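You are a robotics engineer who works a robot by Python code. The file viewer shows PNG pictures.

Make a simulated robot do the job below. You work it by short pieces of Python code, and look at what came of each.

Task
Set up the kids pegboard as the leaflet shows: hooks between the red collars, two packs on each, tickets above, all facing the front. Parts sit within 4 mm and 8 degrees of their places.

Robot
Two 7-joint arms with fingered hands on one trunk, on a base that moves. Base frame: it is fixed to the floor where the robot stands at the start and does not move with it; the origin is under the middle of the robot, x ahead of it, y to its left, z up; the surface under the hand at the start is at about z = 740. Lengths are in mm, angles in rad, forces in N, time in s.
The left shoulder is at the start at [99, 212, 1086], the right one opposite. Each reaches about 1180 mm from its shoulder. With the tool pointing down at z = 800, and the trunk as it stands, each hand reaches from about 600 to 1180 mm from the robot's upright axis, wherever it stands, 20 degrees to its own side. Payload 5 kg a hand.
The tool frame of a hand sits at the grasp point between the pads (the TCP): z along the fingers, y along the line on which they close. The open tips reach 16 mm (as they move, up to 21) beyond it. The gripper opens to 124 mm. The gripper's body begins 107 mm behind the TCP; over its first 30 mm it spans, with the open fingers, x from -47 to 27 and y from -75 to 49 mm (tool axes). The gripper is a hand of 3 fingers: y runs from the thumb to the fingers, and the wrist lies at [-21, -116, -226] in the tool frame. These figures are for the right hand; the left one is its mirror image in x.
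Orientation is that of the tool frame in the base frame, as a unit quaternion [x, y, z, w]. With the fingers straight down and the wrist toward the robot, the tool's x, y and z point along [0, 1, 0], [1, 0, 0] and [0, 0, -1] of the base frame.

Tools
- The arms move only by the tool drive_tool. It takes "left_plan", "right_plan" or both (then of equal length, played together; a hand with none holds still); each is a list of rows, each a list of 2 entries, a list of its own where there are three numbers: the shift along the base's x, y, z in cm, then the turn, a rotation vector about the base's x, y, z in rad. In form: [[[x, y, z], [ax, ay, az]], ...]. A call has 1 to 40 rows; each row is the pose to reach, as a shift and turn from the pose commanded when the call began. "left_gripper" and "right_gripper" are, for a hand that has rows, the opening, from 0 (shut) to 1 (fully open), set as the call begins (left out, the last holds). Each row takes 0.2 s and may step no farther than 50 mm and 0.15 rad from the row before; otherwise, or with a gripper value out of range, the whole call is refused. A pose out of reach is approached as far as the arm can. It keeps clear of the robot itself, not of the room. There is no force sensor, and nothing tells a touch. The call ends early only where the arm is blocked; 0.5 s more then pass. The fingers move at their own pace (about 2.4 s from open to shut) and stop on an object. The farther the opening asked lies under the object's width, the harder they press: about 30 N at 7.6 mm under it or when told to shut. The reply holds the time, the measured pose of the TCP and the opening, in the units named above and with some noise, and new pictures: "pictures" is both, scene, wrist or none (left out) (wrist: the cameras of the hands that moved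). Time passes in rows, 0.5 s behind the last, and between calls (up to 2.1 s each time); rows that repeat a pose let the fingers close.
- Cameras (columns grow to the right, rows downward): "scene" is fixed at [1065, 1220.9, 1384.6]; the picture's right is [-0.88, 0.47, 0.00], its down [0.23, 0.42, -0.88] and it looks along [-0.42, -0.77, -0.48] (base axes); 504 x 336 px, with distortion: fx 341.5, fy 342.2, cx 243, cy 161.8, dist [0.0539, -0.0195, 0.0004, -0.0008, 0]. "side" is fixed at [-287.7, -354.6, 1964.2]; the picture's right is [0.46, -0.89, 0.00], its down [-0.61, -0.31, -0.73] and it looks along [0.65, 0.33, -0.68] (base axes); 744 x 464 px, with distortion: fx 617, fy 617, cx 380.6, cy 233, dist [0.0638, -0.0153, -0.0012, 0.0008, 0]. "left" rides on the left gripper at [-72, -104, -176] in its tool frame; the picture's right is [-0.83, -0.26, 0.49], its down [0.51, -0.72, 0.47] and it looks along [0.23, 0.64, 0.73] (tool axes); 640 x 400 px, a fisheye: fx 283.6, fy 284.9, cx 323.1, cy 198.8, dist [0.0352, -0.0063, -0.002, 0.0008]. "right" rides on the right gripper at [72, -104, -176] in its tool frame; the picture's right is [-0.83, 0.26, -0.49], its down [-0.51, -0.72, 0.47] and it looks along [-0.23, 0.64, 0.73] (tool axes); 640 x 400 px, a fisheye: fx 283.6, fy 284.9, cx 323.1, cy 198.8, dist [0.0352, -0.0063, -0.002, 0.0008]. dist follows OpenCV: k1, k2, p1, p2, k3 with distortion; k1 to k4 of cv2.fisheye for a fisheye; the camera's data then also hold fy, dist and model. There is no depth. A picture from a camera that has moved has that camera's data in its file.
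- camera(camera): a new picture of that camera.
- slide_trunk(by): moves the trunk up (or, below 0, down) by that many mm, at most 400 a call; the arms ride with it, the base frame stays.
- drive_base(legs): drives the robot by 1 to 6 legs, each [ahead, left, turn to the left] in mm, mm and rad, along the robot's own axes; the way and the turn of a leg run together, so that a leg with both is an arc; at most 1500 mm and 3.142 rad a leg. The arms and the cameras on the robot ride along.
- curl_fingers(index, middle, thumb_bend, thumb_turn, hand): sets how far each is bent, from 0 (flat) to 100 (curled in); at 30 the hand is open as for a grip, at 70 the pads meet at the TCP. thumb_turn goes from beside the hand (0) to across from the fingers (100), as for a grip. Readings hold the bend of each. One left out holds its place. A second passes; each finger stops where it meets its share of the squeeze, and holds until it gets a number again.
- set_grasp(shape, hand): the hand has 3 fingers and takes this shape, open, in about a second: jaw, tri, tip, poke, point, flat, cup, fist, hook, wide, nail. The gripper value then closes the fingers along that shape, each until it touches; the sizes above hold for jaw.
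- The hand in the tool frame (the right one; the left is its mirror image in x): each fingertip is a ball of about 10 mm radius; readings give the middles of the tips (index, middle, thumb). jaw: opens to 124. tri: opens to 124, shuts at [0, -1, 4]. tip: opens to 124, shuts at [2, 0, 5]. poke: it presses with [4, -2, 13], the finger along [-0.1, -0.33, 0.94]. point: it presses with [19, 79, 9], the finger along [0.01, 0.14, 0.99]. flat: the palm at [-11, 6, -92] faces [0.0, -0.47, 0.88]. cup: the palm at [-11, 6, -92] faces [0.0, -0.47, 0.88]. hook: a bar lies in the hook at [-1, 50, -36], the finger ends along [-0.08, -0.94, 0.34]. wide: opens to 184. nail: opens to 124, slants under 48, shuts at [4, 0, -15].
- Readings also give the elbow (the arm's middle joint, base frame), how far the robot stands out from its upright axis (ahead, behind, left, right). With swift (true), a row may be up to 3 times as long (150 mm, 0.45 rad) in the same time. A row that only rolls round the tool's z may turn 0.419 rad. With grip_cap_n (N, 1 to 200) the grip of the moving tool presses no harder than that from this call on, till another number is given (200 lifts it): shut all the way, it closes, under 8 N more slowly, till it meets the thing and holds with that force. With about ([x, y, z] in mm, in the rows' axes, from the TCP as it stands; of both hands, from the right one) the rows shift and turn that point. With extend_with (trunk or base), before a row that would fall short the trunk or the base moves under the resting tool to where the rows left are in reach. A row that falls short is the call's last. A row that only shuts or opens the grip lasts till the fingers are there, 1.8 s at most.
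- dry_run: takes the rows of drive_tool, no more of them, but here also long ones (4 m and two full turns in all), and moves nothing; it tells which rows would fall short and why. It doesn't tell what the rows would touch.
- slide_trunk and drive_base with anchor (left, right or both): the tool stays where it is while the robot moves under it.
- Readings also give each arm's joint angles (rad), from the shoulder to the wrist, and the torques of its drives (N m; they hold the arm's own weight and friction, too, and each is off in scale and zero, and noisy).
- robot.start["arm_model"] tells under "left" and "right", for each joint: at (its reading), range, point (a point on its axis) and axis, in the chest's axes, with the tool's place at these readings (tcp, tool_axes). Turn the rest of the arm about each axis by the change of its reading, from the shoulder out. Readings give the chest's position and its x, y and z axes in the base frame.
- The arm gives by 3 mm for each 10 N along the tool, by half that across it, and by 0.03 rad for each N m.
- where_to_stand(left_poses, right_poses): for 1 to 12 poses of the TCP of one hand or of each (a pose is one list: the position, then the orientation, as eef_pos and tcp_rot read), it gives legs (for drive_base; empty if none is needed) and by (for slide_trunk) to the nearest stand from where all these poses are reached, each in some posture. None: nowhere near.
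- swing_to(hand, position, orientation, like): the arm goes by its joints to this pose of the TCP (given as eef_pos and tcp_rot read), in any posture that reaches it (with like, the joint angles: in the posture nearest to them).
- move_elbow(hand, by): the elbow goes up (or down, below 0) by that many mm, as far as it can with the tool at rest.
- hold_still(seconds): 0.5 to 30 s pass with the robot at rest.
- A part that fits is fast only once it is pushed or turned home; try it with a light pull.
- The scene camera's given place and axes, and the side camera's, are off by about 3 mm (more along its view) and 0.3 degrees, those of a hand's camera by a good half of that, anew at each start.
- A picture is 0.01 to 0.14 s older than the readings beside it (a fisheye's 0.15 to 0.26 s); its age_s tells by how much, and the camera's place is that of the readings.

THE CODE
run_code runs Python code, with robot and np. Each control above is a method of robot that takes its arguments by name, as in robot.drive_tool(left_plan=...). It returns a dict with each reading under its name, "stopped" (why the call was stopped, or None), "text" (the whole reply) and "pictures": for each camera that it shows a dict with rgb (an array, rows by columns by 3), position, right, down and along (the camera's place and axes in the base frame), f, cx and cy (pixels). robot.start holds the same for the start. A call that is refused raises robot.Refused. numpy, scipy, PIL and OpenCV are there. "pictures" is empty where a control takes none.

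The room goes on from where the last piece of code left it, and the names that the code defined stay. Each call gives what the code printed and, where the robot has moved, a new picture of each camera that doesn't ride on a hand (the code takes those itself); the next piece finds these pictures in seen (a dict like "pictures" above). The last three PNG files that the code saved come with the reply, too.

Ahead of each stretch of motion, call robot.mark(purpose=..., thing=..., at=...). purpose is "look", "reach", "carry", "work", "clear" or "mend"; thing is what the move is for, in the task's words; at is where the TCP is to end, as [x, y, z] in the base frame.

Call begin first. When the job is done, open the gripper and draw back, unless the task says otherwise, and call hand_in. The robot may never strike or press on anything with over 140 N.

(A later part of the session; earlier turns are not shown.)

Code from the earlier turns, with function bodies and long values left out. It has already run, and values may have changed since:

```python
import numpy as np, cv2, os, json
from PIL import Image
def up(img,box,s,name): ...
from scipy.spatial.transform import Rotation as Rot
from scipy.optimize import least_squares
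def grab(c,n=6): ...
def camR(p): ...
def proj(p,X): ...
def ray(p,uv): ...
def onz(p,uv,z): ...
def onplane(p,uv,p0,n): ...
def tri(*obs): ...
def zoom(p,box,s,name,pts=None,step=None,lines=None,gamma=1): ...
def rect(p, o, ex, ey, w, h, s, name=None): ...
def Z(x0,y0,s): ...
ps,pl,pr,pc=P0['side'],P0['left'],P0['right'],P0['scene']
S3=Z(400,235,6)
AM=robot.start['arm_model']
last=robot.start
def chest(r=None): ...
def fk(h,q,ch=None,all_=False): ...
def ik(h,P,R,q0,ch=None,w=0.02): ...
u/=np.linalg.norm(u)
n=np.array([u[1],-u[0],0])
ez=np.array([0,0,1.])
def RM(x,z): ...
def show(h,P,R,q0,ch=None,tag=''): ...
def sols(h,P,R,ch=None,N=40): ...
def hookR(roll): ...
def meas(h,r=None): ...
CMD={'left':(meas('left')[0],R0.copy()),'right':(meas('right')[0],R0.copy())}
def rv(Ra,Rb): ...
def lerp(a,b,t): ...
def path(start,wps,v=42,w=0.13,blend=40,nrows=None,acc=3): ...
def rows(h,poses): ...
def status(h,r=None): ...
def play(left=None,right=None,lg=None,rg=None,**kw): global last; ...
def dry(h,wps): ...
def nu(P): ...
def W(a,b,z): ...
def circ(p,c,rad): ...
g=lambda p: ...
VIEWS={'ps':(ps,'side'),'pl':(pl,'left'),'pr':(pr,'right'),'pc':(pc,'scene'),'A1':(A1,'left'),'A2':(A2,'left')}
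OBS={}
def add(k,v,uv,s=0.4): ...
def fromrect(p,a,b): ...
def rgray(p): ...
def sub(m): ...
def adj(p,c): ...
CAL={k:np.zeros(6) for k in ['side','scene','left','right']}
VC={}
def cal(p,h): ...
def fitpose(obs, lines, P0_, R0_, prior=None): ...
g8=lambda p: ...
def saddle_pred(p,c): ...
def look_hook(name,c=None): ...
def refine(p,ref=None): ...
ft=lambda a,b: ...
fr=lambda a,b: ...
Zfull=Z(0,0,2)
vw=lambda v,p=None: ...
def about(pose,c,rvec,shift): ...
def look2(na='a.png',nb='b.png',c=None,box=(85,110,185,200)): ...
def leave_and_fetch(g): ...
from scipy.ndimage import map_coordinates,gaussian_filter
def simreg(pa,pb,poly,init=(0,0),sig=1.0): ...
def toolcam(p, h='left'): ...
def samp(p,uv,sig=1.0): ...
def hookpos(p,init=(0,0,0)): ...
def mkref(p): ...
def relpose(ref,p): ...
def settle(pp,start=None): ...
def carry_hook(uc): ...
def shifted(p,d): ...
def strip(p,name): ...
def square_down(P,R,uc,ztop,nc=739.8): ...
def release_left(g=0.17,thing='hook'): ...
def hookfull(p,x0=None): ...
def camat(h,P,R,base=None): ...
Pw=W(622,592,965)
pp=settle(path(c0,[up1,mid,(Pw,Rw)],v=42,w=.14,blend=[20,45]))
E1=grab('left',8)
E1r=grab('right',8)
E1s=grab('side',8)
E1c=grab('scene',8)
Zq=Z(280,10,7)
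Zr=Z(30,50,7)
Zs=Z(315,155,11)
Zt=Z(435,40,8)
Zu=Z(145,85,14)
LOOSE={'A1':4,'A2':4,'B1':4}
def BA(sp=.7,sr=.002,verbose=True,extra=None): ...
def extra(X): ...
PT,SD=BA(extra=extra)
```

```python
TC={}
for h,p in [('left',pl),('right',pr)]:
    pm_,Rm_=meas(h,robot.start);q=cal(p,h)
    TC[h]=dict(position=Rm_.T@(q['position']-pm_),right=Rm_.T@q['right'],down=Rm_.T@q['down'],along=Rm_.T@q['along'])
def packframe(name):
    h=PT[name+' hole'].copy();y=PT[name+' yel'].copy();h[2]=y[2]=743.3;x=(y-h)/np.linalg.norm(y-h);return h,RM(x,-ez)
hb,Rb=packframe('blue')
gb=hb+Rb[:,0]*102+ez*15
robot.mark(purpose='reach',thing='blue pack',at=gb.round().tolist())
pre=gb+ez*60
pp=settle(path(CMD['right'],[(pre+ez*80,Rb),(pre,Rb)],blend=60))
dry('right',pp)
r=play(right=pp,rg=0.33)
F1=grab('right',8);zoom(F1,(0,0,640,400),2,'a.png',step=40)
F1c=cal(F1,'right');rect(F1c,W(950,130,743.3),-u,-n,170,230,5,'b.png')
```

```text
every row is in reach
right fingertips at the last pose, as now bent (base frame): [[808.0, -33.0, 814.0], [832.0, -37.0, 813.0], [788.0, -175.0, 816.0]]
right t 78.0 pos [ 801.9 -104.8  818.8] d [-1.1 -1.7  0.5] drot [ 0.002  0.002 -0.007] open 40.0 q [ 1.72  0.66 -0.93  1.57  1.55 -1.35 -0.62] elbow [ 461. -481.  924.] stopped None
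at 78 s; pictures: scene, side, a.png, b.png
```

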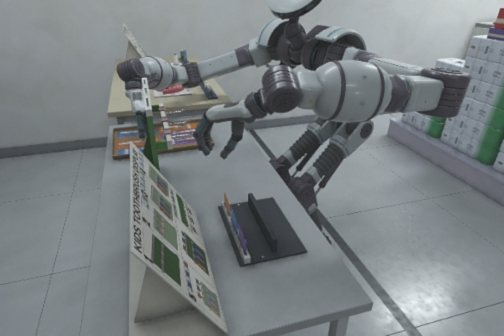

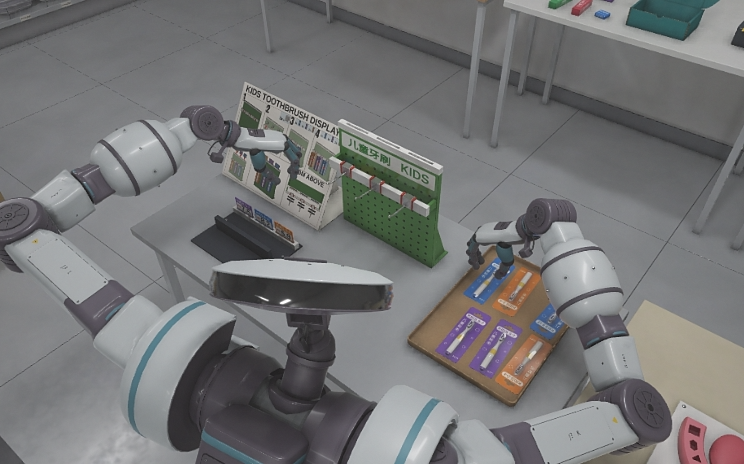

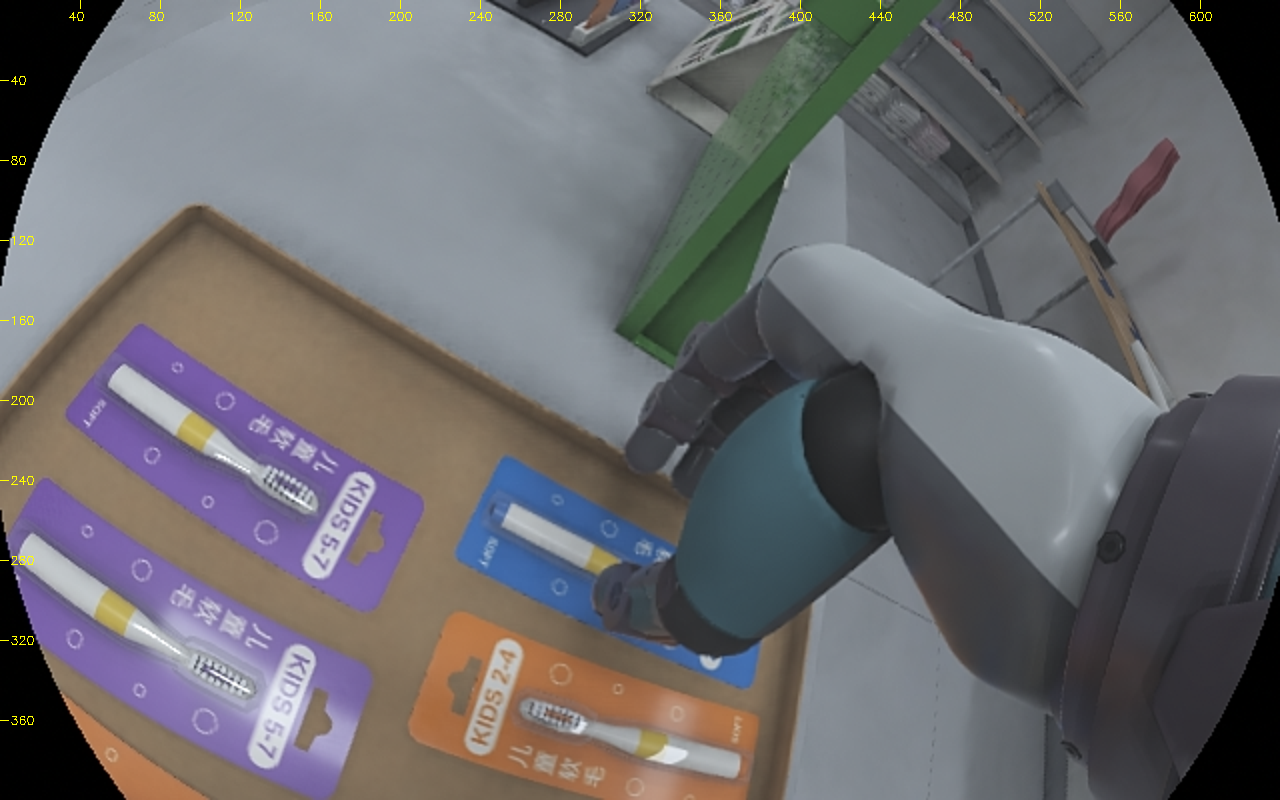

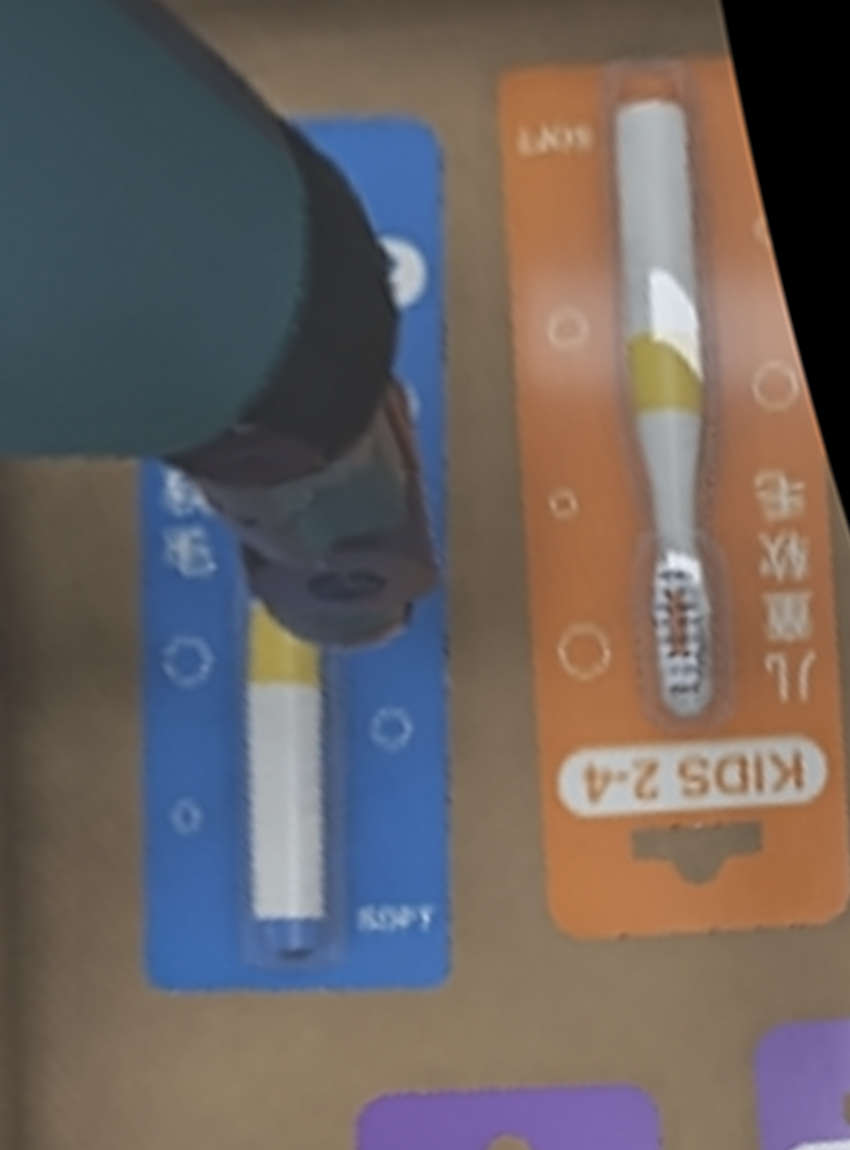

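```python
VIEWS['F1']=(F1,'right')
ra=rect(F1c,W(950,130,743.3),-u,-n,240,400,4,'b.png')
pm,Rm=meas('right');t=toolcam(F1,'right')
zoom(t,(280,180,400,330),7,'a.png',gamma=.7,lines=[circ(t,np.array(x),10) for x in last['right_fingertips']]);print(last['right_fingertips'])
```

```text
[[7.7, 30.2, 5.1], [-16.0, 30.1, 5.5], [0.2, -31.0, 4.0]]
at 78 s; pictures: b.png, a.png
```

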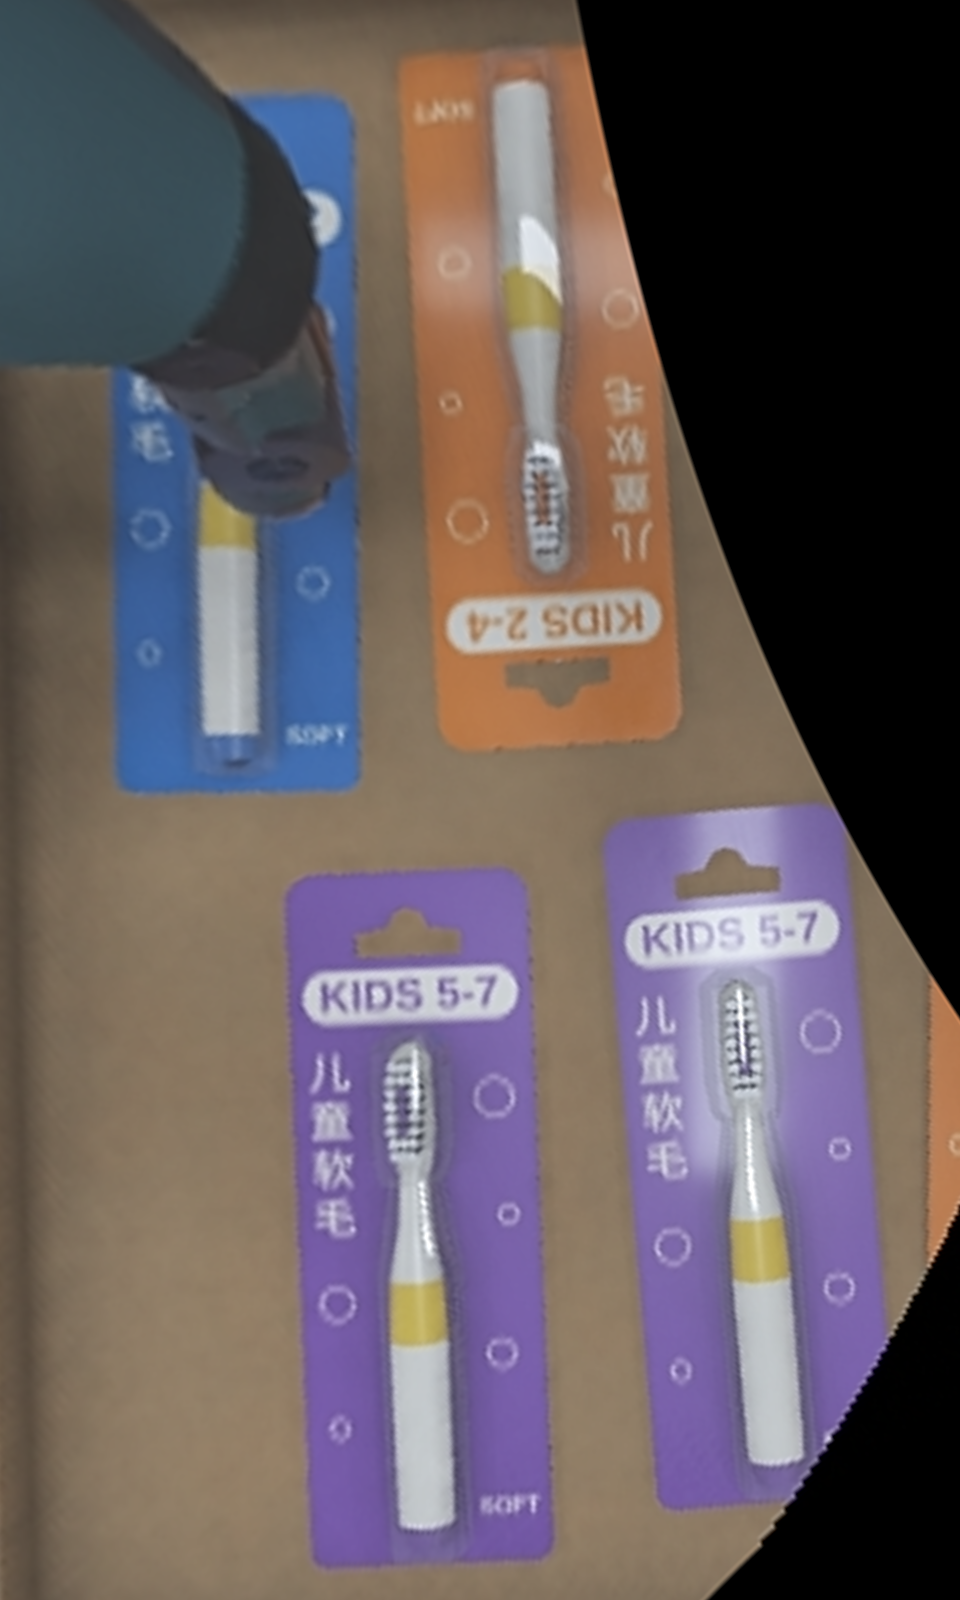

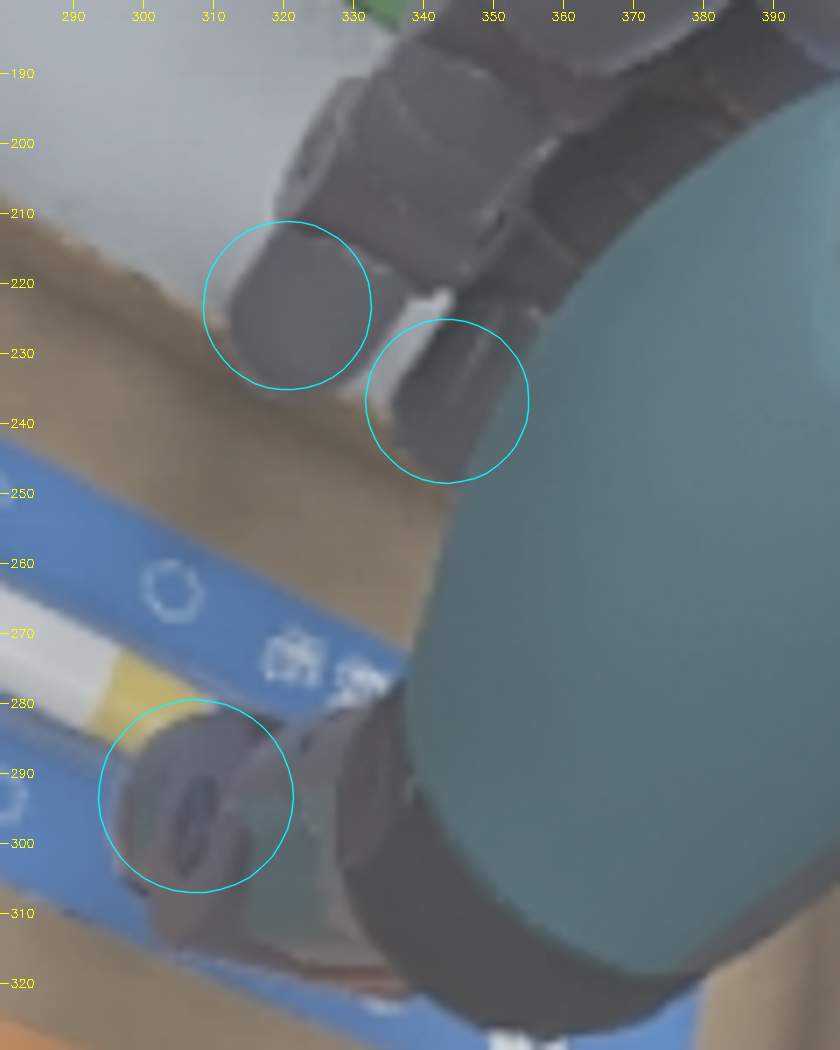

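```python
Rb=RM(-n-0.011*u,-ez)
gb=W(802,71.3,757.5)
r=play(right=settle(path(CMD['right'],[(gb,Rb)],v=25)),rg=0.25)
F2=cal(grab('right',6),'right');t=toolcam(F2,'right')
zoom(t,(220,160,400,330),6,'a.png',gamma=.7,lines=[circ(t,np.array(x),10) for x in last['right_fingertips']]);print(last['right_fingertips'],last['right_joint torques'])
rect(F2,W(950,130,743.3),-u,-n,170,230,5,'b.png');
e=vw('E1',grab('left',4));zoom(e,(420,20,540,125),9,'c.png',gamma=.8)
```

```text
right t 79.3 pos [ 797.  -101.2  760.8] d [-2.  -2.1  3.3] drot [ 0.004 -0.    -0.005] open 31.9 q [ 1.64  0.65 -0.94  1.56  1.51 -1.29 -0.66] elbow [ 447. -477.  894.] stopped None
[[7.9, 24.7, 5.1], [-16.4, 25.2, 5.7], [0.1, -25.4, 4.9]] [27.87, 7.69, 12.89, 7.15, 1.05, -0.24, -0.1]
at 79 s; pictures: scene, side, a.png, b.png, c.png
```

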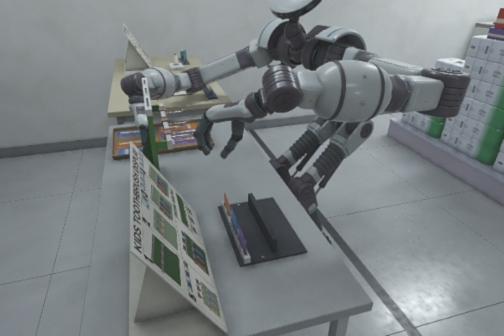

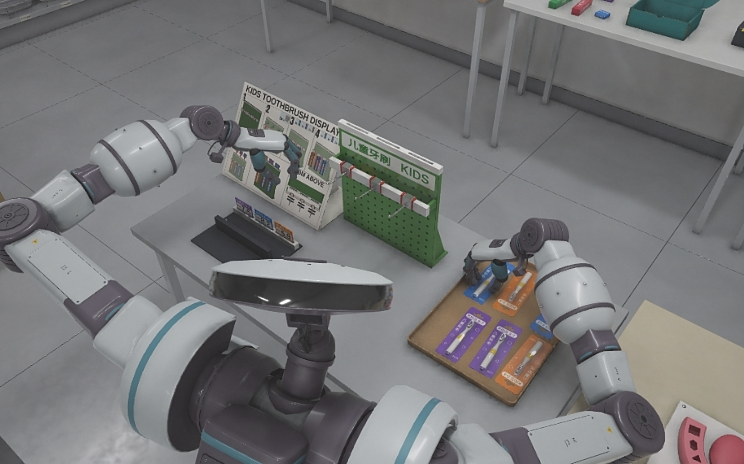

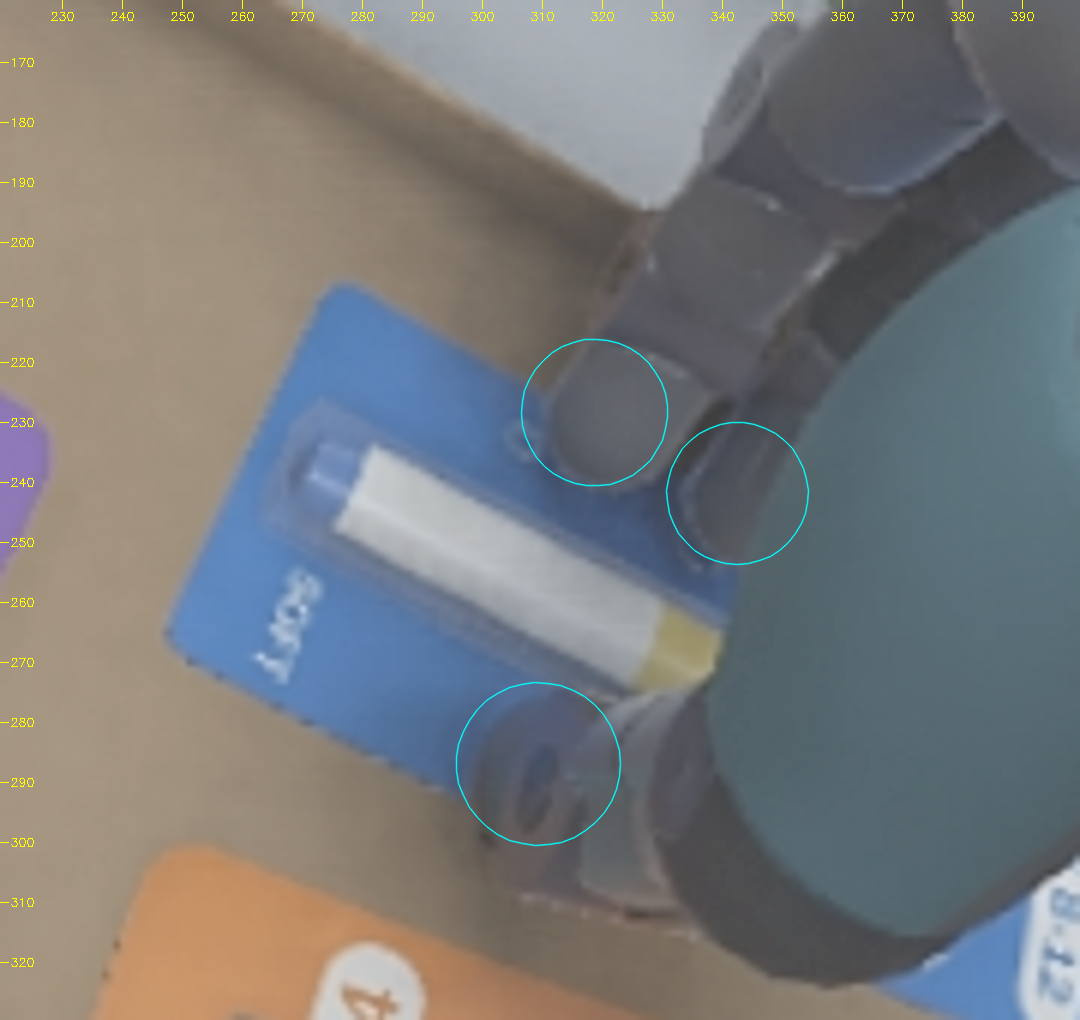

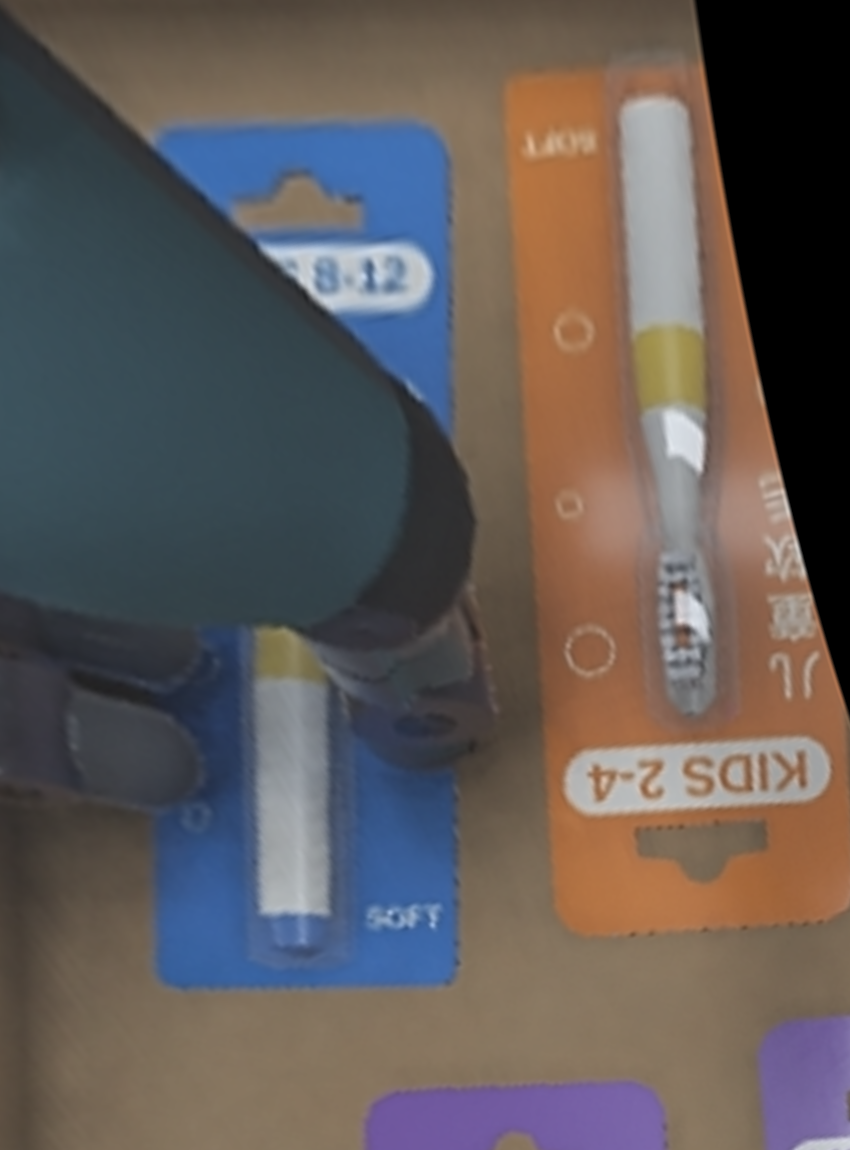

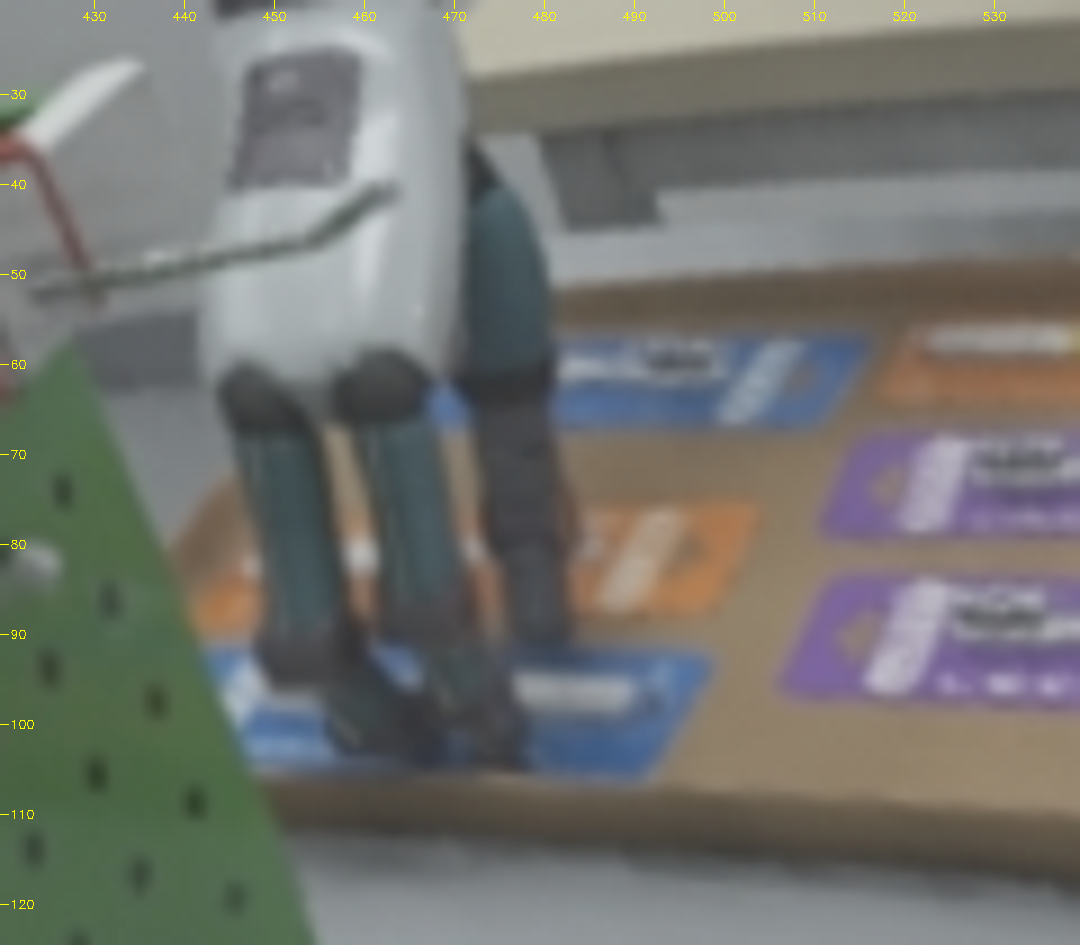

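```python
r=play(right=[CMD['right']],rg=0,grip_cap_n=15);print(r['right_fingertips'])
F3=cal(grab('right',4),'right')
robot.mark(purpose='carry',thing='blue pack',at=W(702,274,860).round().tolist())
c0=CMD['right']
r=play(right=settle(path(c0,[(c0[0]+ez*25,Rb)],nrows=3)));print(r['right_fingertips'])
F4=cal(grab('right',6),'right')
def inhand(p,z=17.3,s=4): return rect(toolcam(p,'right'),(-140,50,z),(0,-1,0),(1,0,0),100,200,s)
Image.fromarray(np.hstack([inhand(p) for p in (F2,F3,F4)])).save('a.png')
e=vw('E1',grab('left',4));zoom(e,(420,20,540,125),9,'c.png',gamma=.8)
```

```text
right t 80.0 pos [ 797.6 -102.1  762.4] d [-1.4 -3.   4.9] drot [ 0.     0.    -0.005] open 20.6 q [ 1.65  0.65 -0.94  1.56  1.51 -1.3  -0.66] elbow [ 446. -482.  895.] stopped None
[[7.3, 19.5, 5.0], [-15.2, 19.3, 4.3], [-0.7, -22.2, 3.6]]
right t 81.1 pos [798.3 -98.8 782.7] d [-0.7  0.3  0.2] drot [ 0.002  0.002 -0.005] open 14.7 q [ 1.67  0.65 -0.93  1.57  1.52 -1.32 -0.64] elbow [ 450. -476.  904.] stopped None
[[9.1, 15.8, 4.7], [-16.4, 17.8, 3.5], [-0.5, -15.6, 3.4]]
at 81 s; pictures: scene, side, a.png, c.png
```

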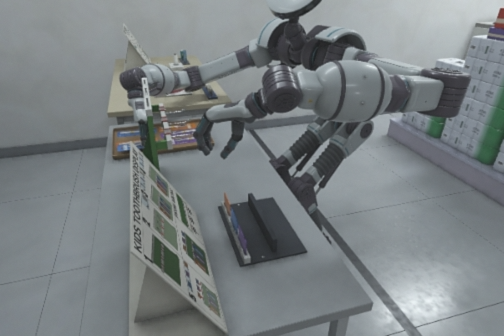

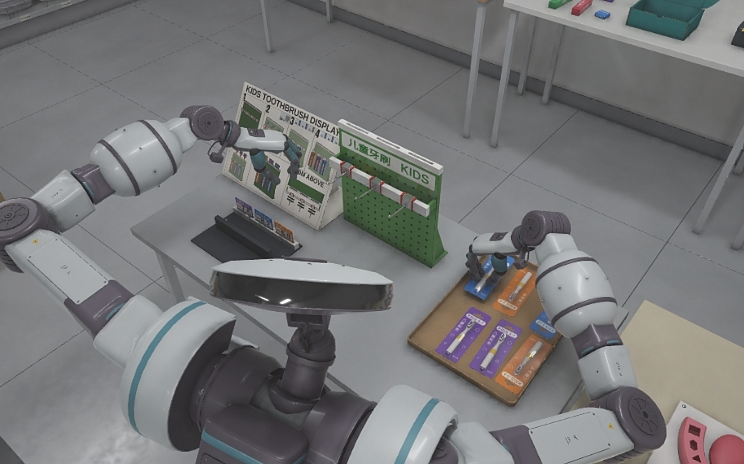

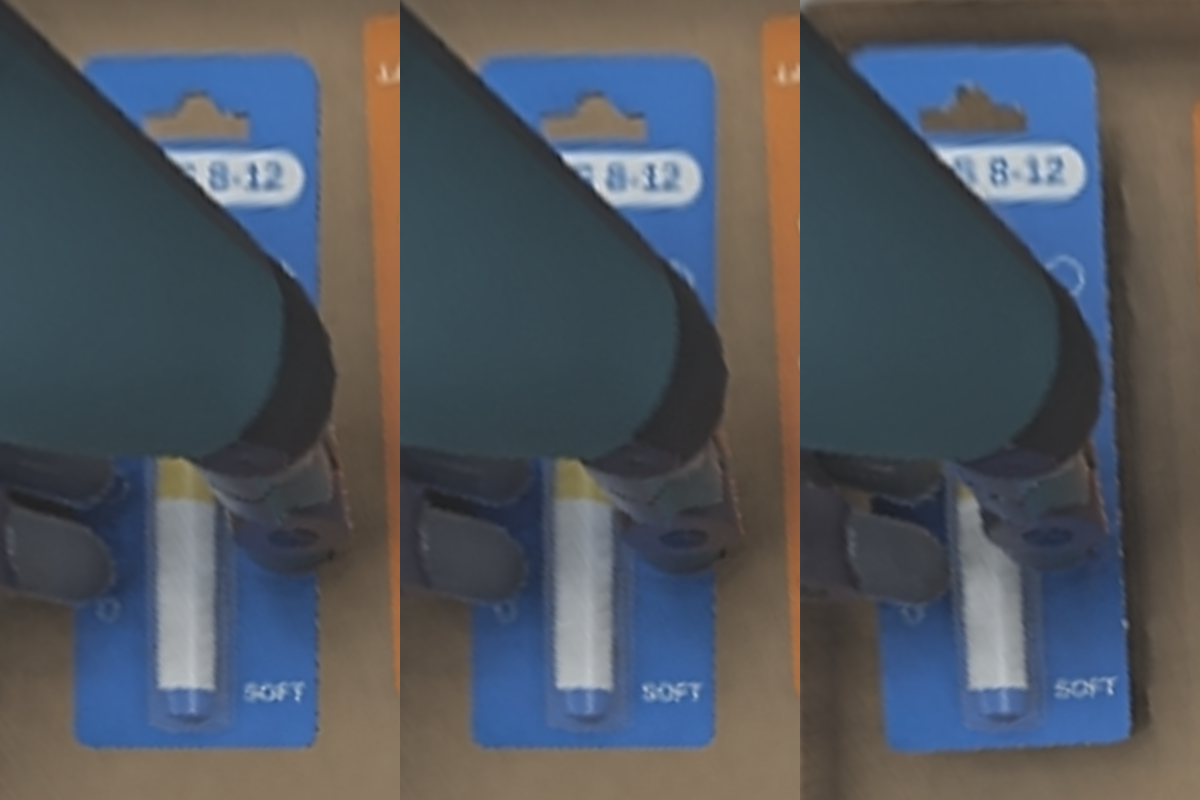

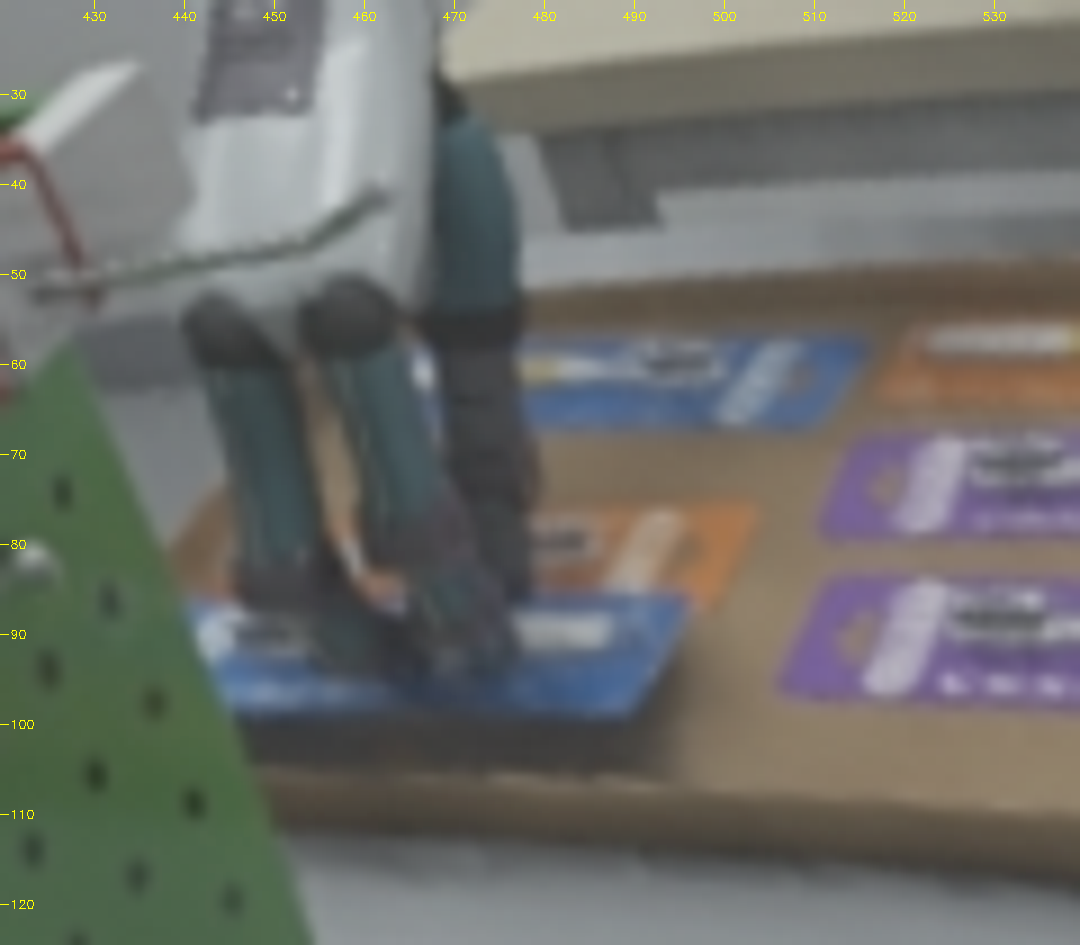

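```python
CL,CW=172.3,60.3
def seg(a,b,N,nrm): return [(np.array(a,float)+(np.array(b,float)-a)*t,np.array(nrm,float)) for t in (np.arange(N)+.5)/N]
def arc(c,r,a0,a1,N,sg): return [(np.array(c)+r*np.array([np.cos(t),np.sin(t)]),sg*np.array([np.cos(t),np.sin(t)])) for t in np.linspace(a0,a1,N)]
E_=seg((0,-22),(0,22),14,(-1,0))+seg((CL,-26),(CL,-12),6,(1,0))+seg((CL,12),(CL,26),6,(1,0))+seg((9,CW/2),(CL-5,CW/2),40,(0,1))+seg((9,-CW/2),(CL-5,-CW/2),40,(0,-1))
NOUT=len(E_)
E_+=seg((20.9,-11),(20.9,11),10,(-1,0))+seg((14.7,6),(14.7,12),4,(1,0))+seg((14.7,-6),(14.7,-12),4,(1,0))+seg((16,13),(19.5,13),3,(0,-1))+seg((16,-13),(19.5,-13),3,(0,1))+arc((14.3,0),5,np.radians(115),np.radians(245),7,-1)
NH=len(E_)
E_+=seg((37.8,-19),(37.8,19),10,(-1,0))+arc((30.6,19.4),7.2,np.radians(20),np.radians(160),6,-1)+arc((30.6,-19.4),7.2,np.radians(200),np.radians(340),6,-1)
EP=np.array([np.r_[p,0] for p,q in E_]);EN=np.array([np.r_[q,0] for p,q in E_])
HUE={'blue':215,'purple':272,'orange':23}
def cardness(img,col):
    a=img.astype(float)+4;s=a.sum(2);c=np.dstack([(2*a[...,0]-a[...,1]-a[...,2])/2,(a[...,1]-a[...,2])*.866])
    h=np.radians(HUE[col]);return c@np.array([np.cos(h),np.sin(h)]),c,s
def outline(P,R):
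    o=[p for p,q in arc((7,-CW/2+7),7,np.pi,1.5*np.pi,5,1)]+[(CL,-CW/2),(CL,CW/2)]+[p for p,q in arc((7,CW/2-7),7,.5*np.pi,np.pi,5,1)];o.append(o[0])
    h=[(20.9,-13),(20.9,13),(14.7,13),(14.7,5)]+[p for p,q in arc((14.3,0),5,.5*np.pi,1.5*np.pi,9,1)]+[(14.7,-5),(14.7,-13),(20.9,-13)]
    D=lambda L:np.concatenate([np.linspace(L[i],L[i+1],6) for i in range(len(L)-1)])
    return [P+np.c_[D(np.array(L,float)),np.zeros(6*(len(L)-1))]@R.T for L in (o,h)]
def fitcard(views,col,P0_,R0_,prior=(8,8,8,.15,.15,.15),pivot=(90,0,0),rngs=(5,3,2,1.6),verbose=True):
    maps=[cardness(v['rgb'],col) for v in views];x=np.zeros(6);pv=np.array(pivot,float)
    def pose(x): R=R0_@Rot.from_rotvec(x[3:]).as_matrix();return P0_+R0_@(x[:3]+pv)-R@pv,R
    for rg_ in rngs:
        P,R=pose(x);data=[]
        for v,(m,c,s) in zip(views,maps):
            X=P+EP@R.T;uv=proj(v,X);t=np.cross(EN,[0,0,1.]);tg=proj(v,X+t@R.T*.5)-uv;tg/=np.linalg.norm(tg,axis=1)[:,None]
            nn=np.c_[-tg[:,1],tg[:,0]];o=proj(v,X+EN@R.T*.5)-uv;sg=np.sign((nn*o).sum(1));nn*=sg[:,None];ppm=(nn*o).sum(1)*2
            ts=np.linspace(-1,1,41);I=[];O=[];Wt=[]
            for i in range(len(EP)):
                if not(3<uv[i,0]<m.shape[1]-4 and 3<uv[i,1]<m.shape[0]-4): continue
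                L=max(rg_*ppm[i],1.2)+1.0;S=uv[i]+ts[:,None]*L*nn[i];pf=gaussian_filter(map_coordinates(m,[S[:,1],S[:,0]],order=1),0.5/(L/20),mode='nearest')
                g=-np.gradient(pf,L/20);k=np.argmax(g[3:-3])+3
                if k<=3 or k>=37 or g[k]<7: continue
                pin=uv[i]+(ts[k]*L-max(1.3,min(2.,1.5*ppm[i])))*nn[i];cc=np.array([map_coordinates(c[...,j],[[pin[1]],[pin[0]]],order=1)[0] for j in(0,1)])
                dh=(np.degrees(np.arctan2(cc[1],cc[0]))-HUE[col]+180)%360-180
                if abs(dh)>(11 if col=='orange' else 20) or np.linalg.norm(cc)<(45 if col=='orange' else 24): continue
                dk=.5*(g[k-1]-g[k+1])/(g[k-1]-2*g[k]+g[k+1]-1e-9)
                I.append(i);O.append(uv[i]+(ts[k]+dk*.05)*L*nn[i])
            data.append((v,np.array(I,int),np.array(O).reshape(-1,2),nn[I]))
        def f(x):
            P,R=pose(x);return np.concatenate([((proj(v,P+EP[I]@R.T)-O)*N_).sum(1)/.35 for v,I,O,N_ in data if len(I)]+[x/np.array(prior)])
        s_=least_squares(f,x,x_scale=[1,1,1,.01,.01,.01],loss='cauchy',f_scale=1.5);x=s_.x
    P,R=pose(x)
    if verbose: print('edges',[(len(d[1]),int(((d[1]>=NOUT)&(d[1]<NH)).sum())) for d in data],'res px',np.round(np.median(abs(s_.fun))*.35,2),'x',x[:3].round(1),np.degrees(x[3:]).round(1))
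    return P,R
def drawcard(v,P,R,box,s,name,**k): zoom(v,box,s,name,lines=[proj(v,L) for L in outline(P,R)],**k)
I3=np.eye(3)
for p in (F2,F3,F4):
    Pc,Rc_=fitcard([toolcam(p,'right')],'blue',np.array([-126,2,16.5]),I3,rngs=(8,5,3,2,1.6));print(Pc.round(1),'hole',(Pc+Rc_@[17,0,0]).round(1))
drawcard(toolcam(F4,'right'),Pc,Rc_,(230,190,450,380),5,'a.png')
```

```text
edges [(98, 31)] res px 0.06 x [ 0.8 -1.9 -1. ] [ 0.5  0.3 -0. ]
[-125.2    0.2   16.1] hole [-108.2    0.2   16. ]
edges [(100, 31)] res px 0.08 x [ 0.8 -1.1 -0.7] [0.4 0.3 0. ]
[-125.2    0.8   16.3] hole [-108.2    0.9   16.2]
edges [(116, 31)] res px 0.09 x [ 0.6 -0.4 -0.9] [-1.8 -0.8 -2.9]
[-125.3    6.1   14.2] hole [-108.3    5.3   14.5]
at 81 s; pictures: a.png
```

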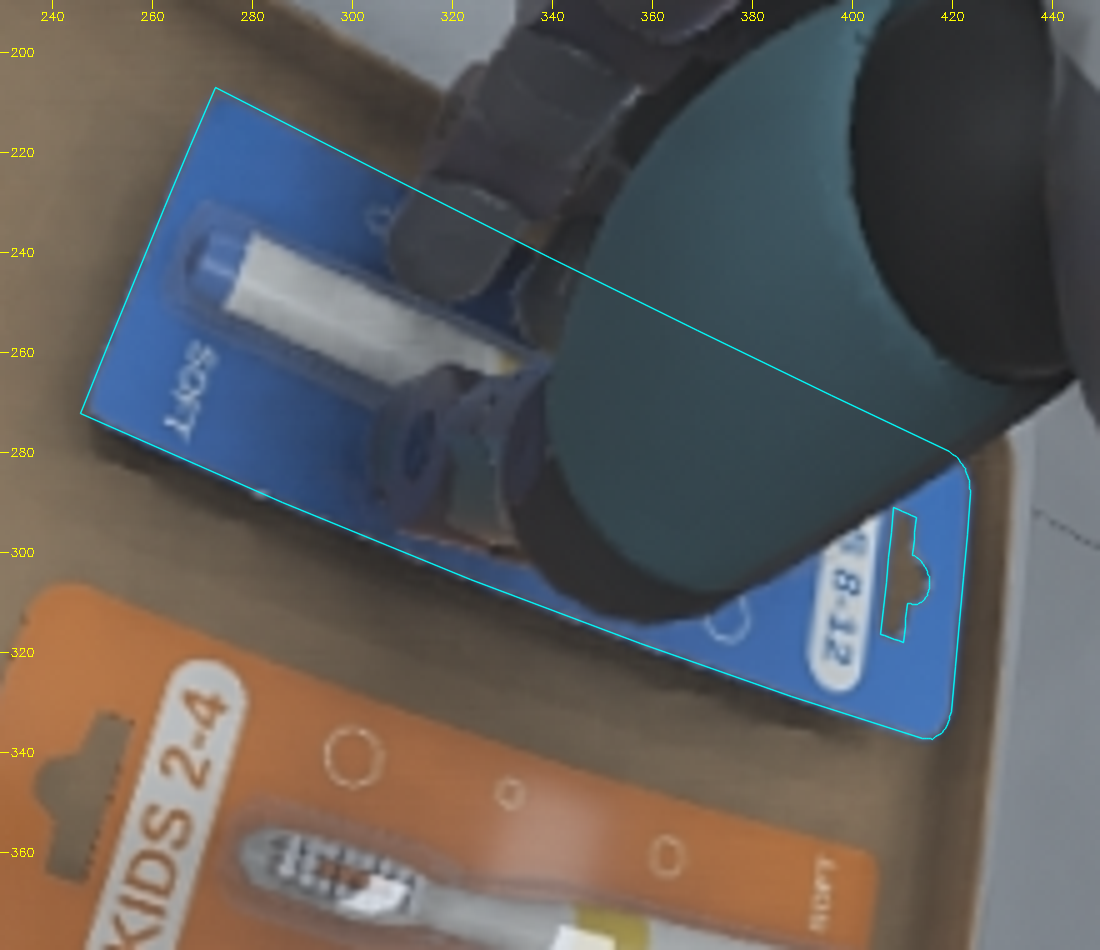

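```python
Rhang=np.c_[-ez,u,n]
HOOK={'orange':dict(tip=W(662.6,475.9,973.7),bend=W(677,475.7,967.2),root=W(731,475.2,966.5)),
      'purple':dict(tip=W(662.6,379.8,976.0),bend=W(677,379.3,969.2),root=W(731,376.5,967.0)),
      'blue':dict(tip=W(662.2,273.3,976.0),bend=W(677,273.6,968.9),root=W(731,274.3,967.3))}
def hand_for(Pc,Rc,pt,xc,Rcard=None):
    Rcard=Rhang if Rcard is None else Rcard
    R=Rcard@Rc.T;return (pt-R@(Pc+Rc@np.array([xc,0,0.])),R)
pre=hand_for(Pc,Rc_,HOOK['blue']['tip']-n*13,16.5)
c0=CMD['right']
wp=[(c0[0]+W(-10,0,50),c0[1]),(W(645,115,880),lerp(c0,pre,.55)[1]),(pre[0]+W(-30,-15,2),pre[1]),pre]
pp=settle(path(c0,wp,v=42,w=.14,blend=[30,70,22]))
def cardpts(pose,Pc,Rc): return np.array([pose[0]+pose[1]@(Pc+Rc@np.array(m,float)) for m in [(0,30,0),(0,-30,0),(172,30,0),(172,-30,0)]])
q=np.array(last['right_joint angles'])
for p_ in pp[::2]:
    q,e,ea=ik('right',*p_,q);J=fk('right',q,all_=True)[2]
    print(nu(p_[0]),'top',nu(cardpts(p_,Pc,Rc_)[0]),'bot z',cardpts(p_,Pc,Rc_)[2,2].round(),'cam',nu(p_[0]+p_[1]@TC['right']['position']),'elbow',J[3].round(),q.round(1))
print(len(pp));dry('right',pp);
```

```text
[799.4  71.3 795.3] top [922.8 108.7 782. ] bot z 779.0 cam [729.8 -34.8 973.2] elbow [ 455. -479.  909.] [ 1.7  0.6 -0.9  1.6  1.5 -1.3 -0.6]
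[768.6  78.3 839.9] top [892.9 114.9 843.6] bot z 818.0 cam [ 674.8  -27.7 1006.4] elbow [ 445. -499.  920.] [ 1.7  0.7 -0.9  1.8  1.4 -1.3 -0.5]
[723.8  91.6 854.5] top [843.3 126.7 890.4] bot z 821.0 cam [589.  -13.6 990.7] elbow [ 424. -517.  910.] [ 1.6  0.7 -0.9  2.   1.1 -1.2 -0.4]
[681.1 107.8 867.7] top [787.7 141.3 933.3] bot z 826.0 cam [514.5   4.  963.9] elbow [ 415. -515.  891.] [ 1.6  0.7 -0.9  2.3  0.8 -1.2 -0.3]
[647.7 136.9 875. ] top [734.1 168.9 966. ] bot z 828.0 cam [460.8  35.  924.4] elbow [ 419. -486.  858.] [ 1.5  0.7 -1.   2.4  0.4 -1.3 -0.2]
[625.6 181.7 875. ] top [686.  212.3 985.5] bot z 826.0 cam [431.1  82.  874. ] elbow [ 427. -435.  818.] [ 1.5  0.6 -1.2  2.4 -0.  -1.4 -0.2]
[610.  235.3 871. ] top [640.2 265.  993.5] bot z 823.0 cam [421.2 138.1 819.4] elbow [ 431. -382.  786.] [ 1.4  0.4 -1.3  2.3 -0.4 -1.3 -0.3]
[624.3 269.6 867.9] top [640.5 298.9 993.1] bot z 821.0 cam [442.2 173.5 794.7] elbow [ 438. -357.  781.] [ 1.5  0.4 -1.4  2.2 -0.6 -1.3 -0.2]
[633.1 274.  867.3] top [649.2 303.3 992.5] bot z 821.0 cam [451.  177.8 794.1] elbow [ 441. -355.  783.] [ 1.5  0.4 -1.4  2.2 -0.6 -1.3 -0.2]
17
every row is in reach
right fingertips at the last pose, as now bent (base frame): [[685.0, 148.0, 859.0], [684.0, 149.0, 884.0], [675.0, 117.0, 866.0]]
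at 81 s; pictures: scene, side
```

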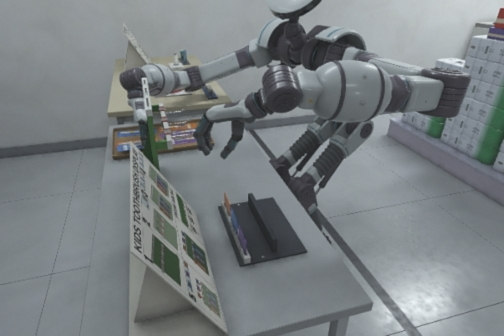

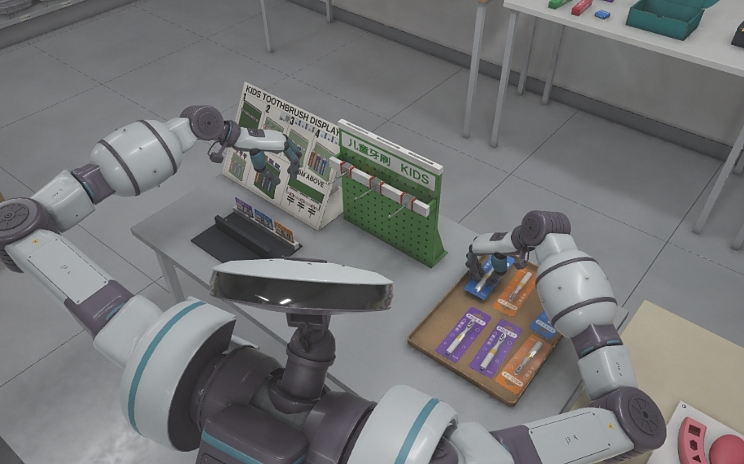

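```python
def with_elbow(h,pose,q,zt):
    rg=np.array(AM[h]['range'])
    def f(qq):
        p,r,J=fk(h,qq,all_=True);return np.r_[(p-pose[0])/10,Rot.from_matrix(r@pose[1].T).as_rotvec()*20,(J[3][2]-zt)/100,.01*(qq-q)]
    return least_squares(f,np.clip(q,rg[:,0]+1e-3,rg[:,1]-1e-3),bounds=(rg[:,0],rg[:,1])).x
def sim(h,q,poses,every=3):
    for i,p_ in enumerate(poses):
        q,e,ea=ik(h,*p_,q)
        if i%every==0 or i==len(poses)-1: print('  ',nu(p_[0]),'elbow',fk(h,q,all_=True)[2][3].round(),q.round(2),round(e,1))
    return q
for zt in (1030,1130):
    q=with_elbow('right',c0,np.array(last['right_joint angles']),zt);print(zt);sim('right',q,pp,4)
print(nu(onz(ps,(133,229),740)),nu(onz(ps,(345,385),740)),nu(onz(ps,(645,303),740)),nu(onz(ps,(627,309),740)))
```

```text
1030
   [799.4  71.3 795.3] elbow [ 467. -515. 1036.] [ 2.05  0.76 -1.5   1.58  1.84 -1.01 -0.66] 0.0
   [723.8  91.6 854.5] elbow [ 433. -556. 1064.] [ 2.12  0.87 -1.52  2.05  1.27 -0.88 -0.22] 0.0
   [647.7 136.9 875. ] elbow [ 457. -522. 1012.] [ 1.99  0.77 -1.52  2.4   0.39 -1.17  0.16] 0.0
   [610.  235.3 871. ] elbow [ 519. -387.  936.] [ 1.87  0.45 -1.73  2.33 -0.35 -1.5   0.12] 0.0
   [633.1 274.  867.3] elbow [ 530. -354.  932.] [ 1.87  0.37 -1.77  2.2  -0.46 -1.47  0.12] 0.0
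1130
   [799.4  71.3 795.3] elbow [ 477. -503. 1137.] [ 2.37  0.72 -1.96  1.58  2.16 -0.78 -0.8 ] 0.0
   [723.8  91.6 854.5] elbow [ 435. -535. 1200.] [ 2.57  0.8  -2.07  2.05  1.34 -0.56 -0.09] 0.0
   [647.7 136.9 875. ] elbow [ 472. -510. 1130.] [ 2.34  0.74 -1.89  2.4   0.34 -1.07  0.45] 0.0
   [610.  235.3 871. ] elbow [ 558. -348. 1063.] [ 2.18  0.35 -2.02  2.33 -0.25 -1.6   0.43] 0.0
   [633.1 274.  867.3] elbow [ 567. -310. 1056.] [ 2.17  0.27 -2.05  2.2  -0.33 -1.6   0.42] 0.0
[360.  983.2 740. ] [356.3 159.8 740. ] [1027.2 -269.8  740. ] [ 979.3 -243.1  740. ]
at 81 s; pictures: none, as the robot has not moved
```

```python
r=robot.move_elbow(hand='right',by=150);last=r;status('right');print(r['text'][:200])
r=play(right=pp[:9])
```

```text
right t 82.8 pos [798.1 -98.7 782.4] d [-0.9  0.4 -0.1] drot [ 0.002 -0.    -0.005] open 14.4 q [ 2.11  0.76 -1.61  1.57  1.91 -0.94 -0.7 ] elbow [ 469. -514. 1053.] stopped None
time: 82.8
left_eef_pos: [731.6, 447.7, 964.1]
left_tcp_rot: [0.906, 0.402, 0.053, 0.12]
left_opening: 22.0
left_shape: jaw
left_bend: [62.0, 62.0, 64.0, 100.0]
left_fingertips: [[-7.1, 22.1, 6.0], [1
right t 85.2 pos [660.9  -2.1 874.9] d [-1.1  0.4 -0.1] drot [ 0.004 -0.002  0.003] open 4.8 q [ 2.16  0.77 -1.7   2.4   0.37 -1.12  0.3 ] elbow [ 465. -522. 1069.] stopped None
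at 85 s; pictures: scene, side
```

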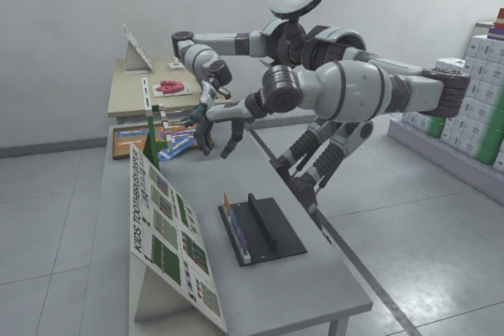

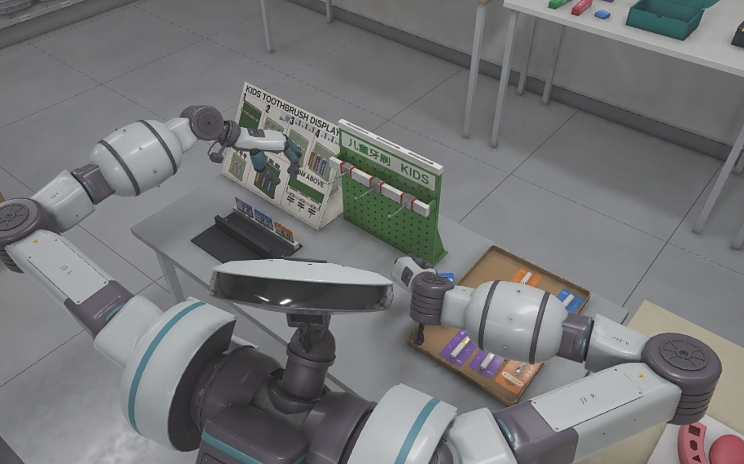

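```python
print(last['right_fingertips'],last['right_bend'])
G1=cal(grab('right',3),'right');e=vw('E1',grab('left',3));sc=cal(grab('scene',3),'scene')
zoom(G1,(0,0,640,400),2,'a.png',step=40);zoom(e,(400,0,640,170),5,'b.png');zoom(sc,(120,80,240,180),10,'c.png')
```

```text
[[9.4, 11.6, 4.9], [-16.1, 15.2, 5.4], [0.3, -12.5, 4.0]] [68.0, 67.0, 69.0, 100.0]
at 86 s; pictures: a.png, b.png, c.png
```

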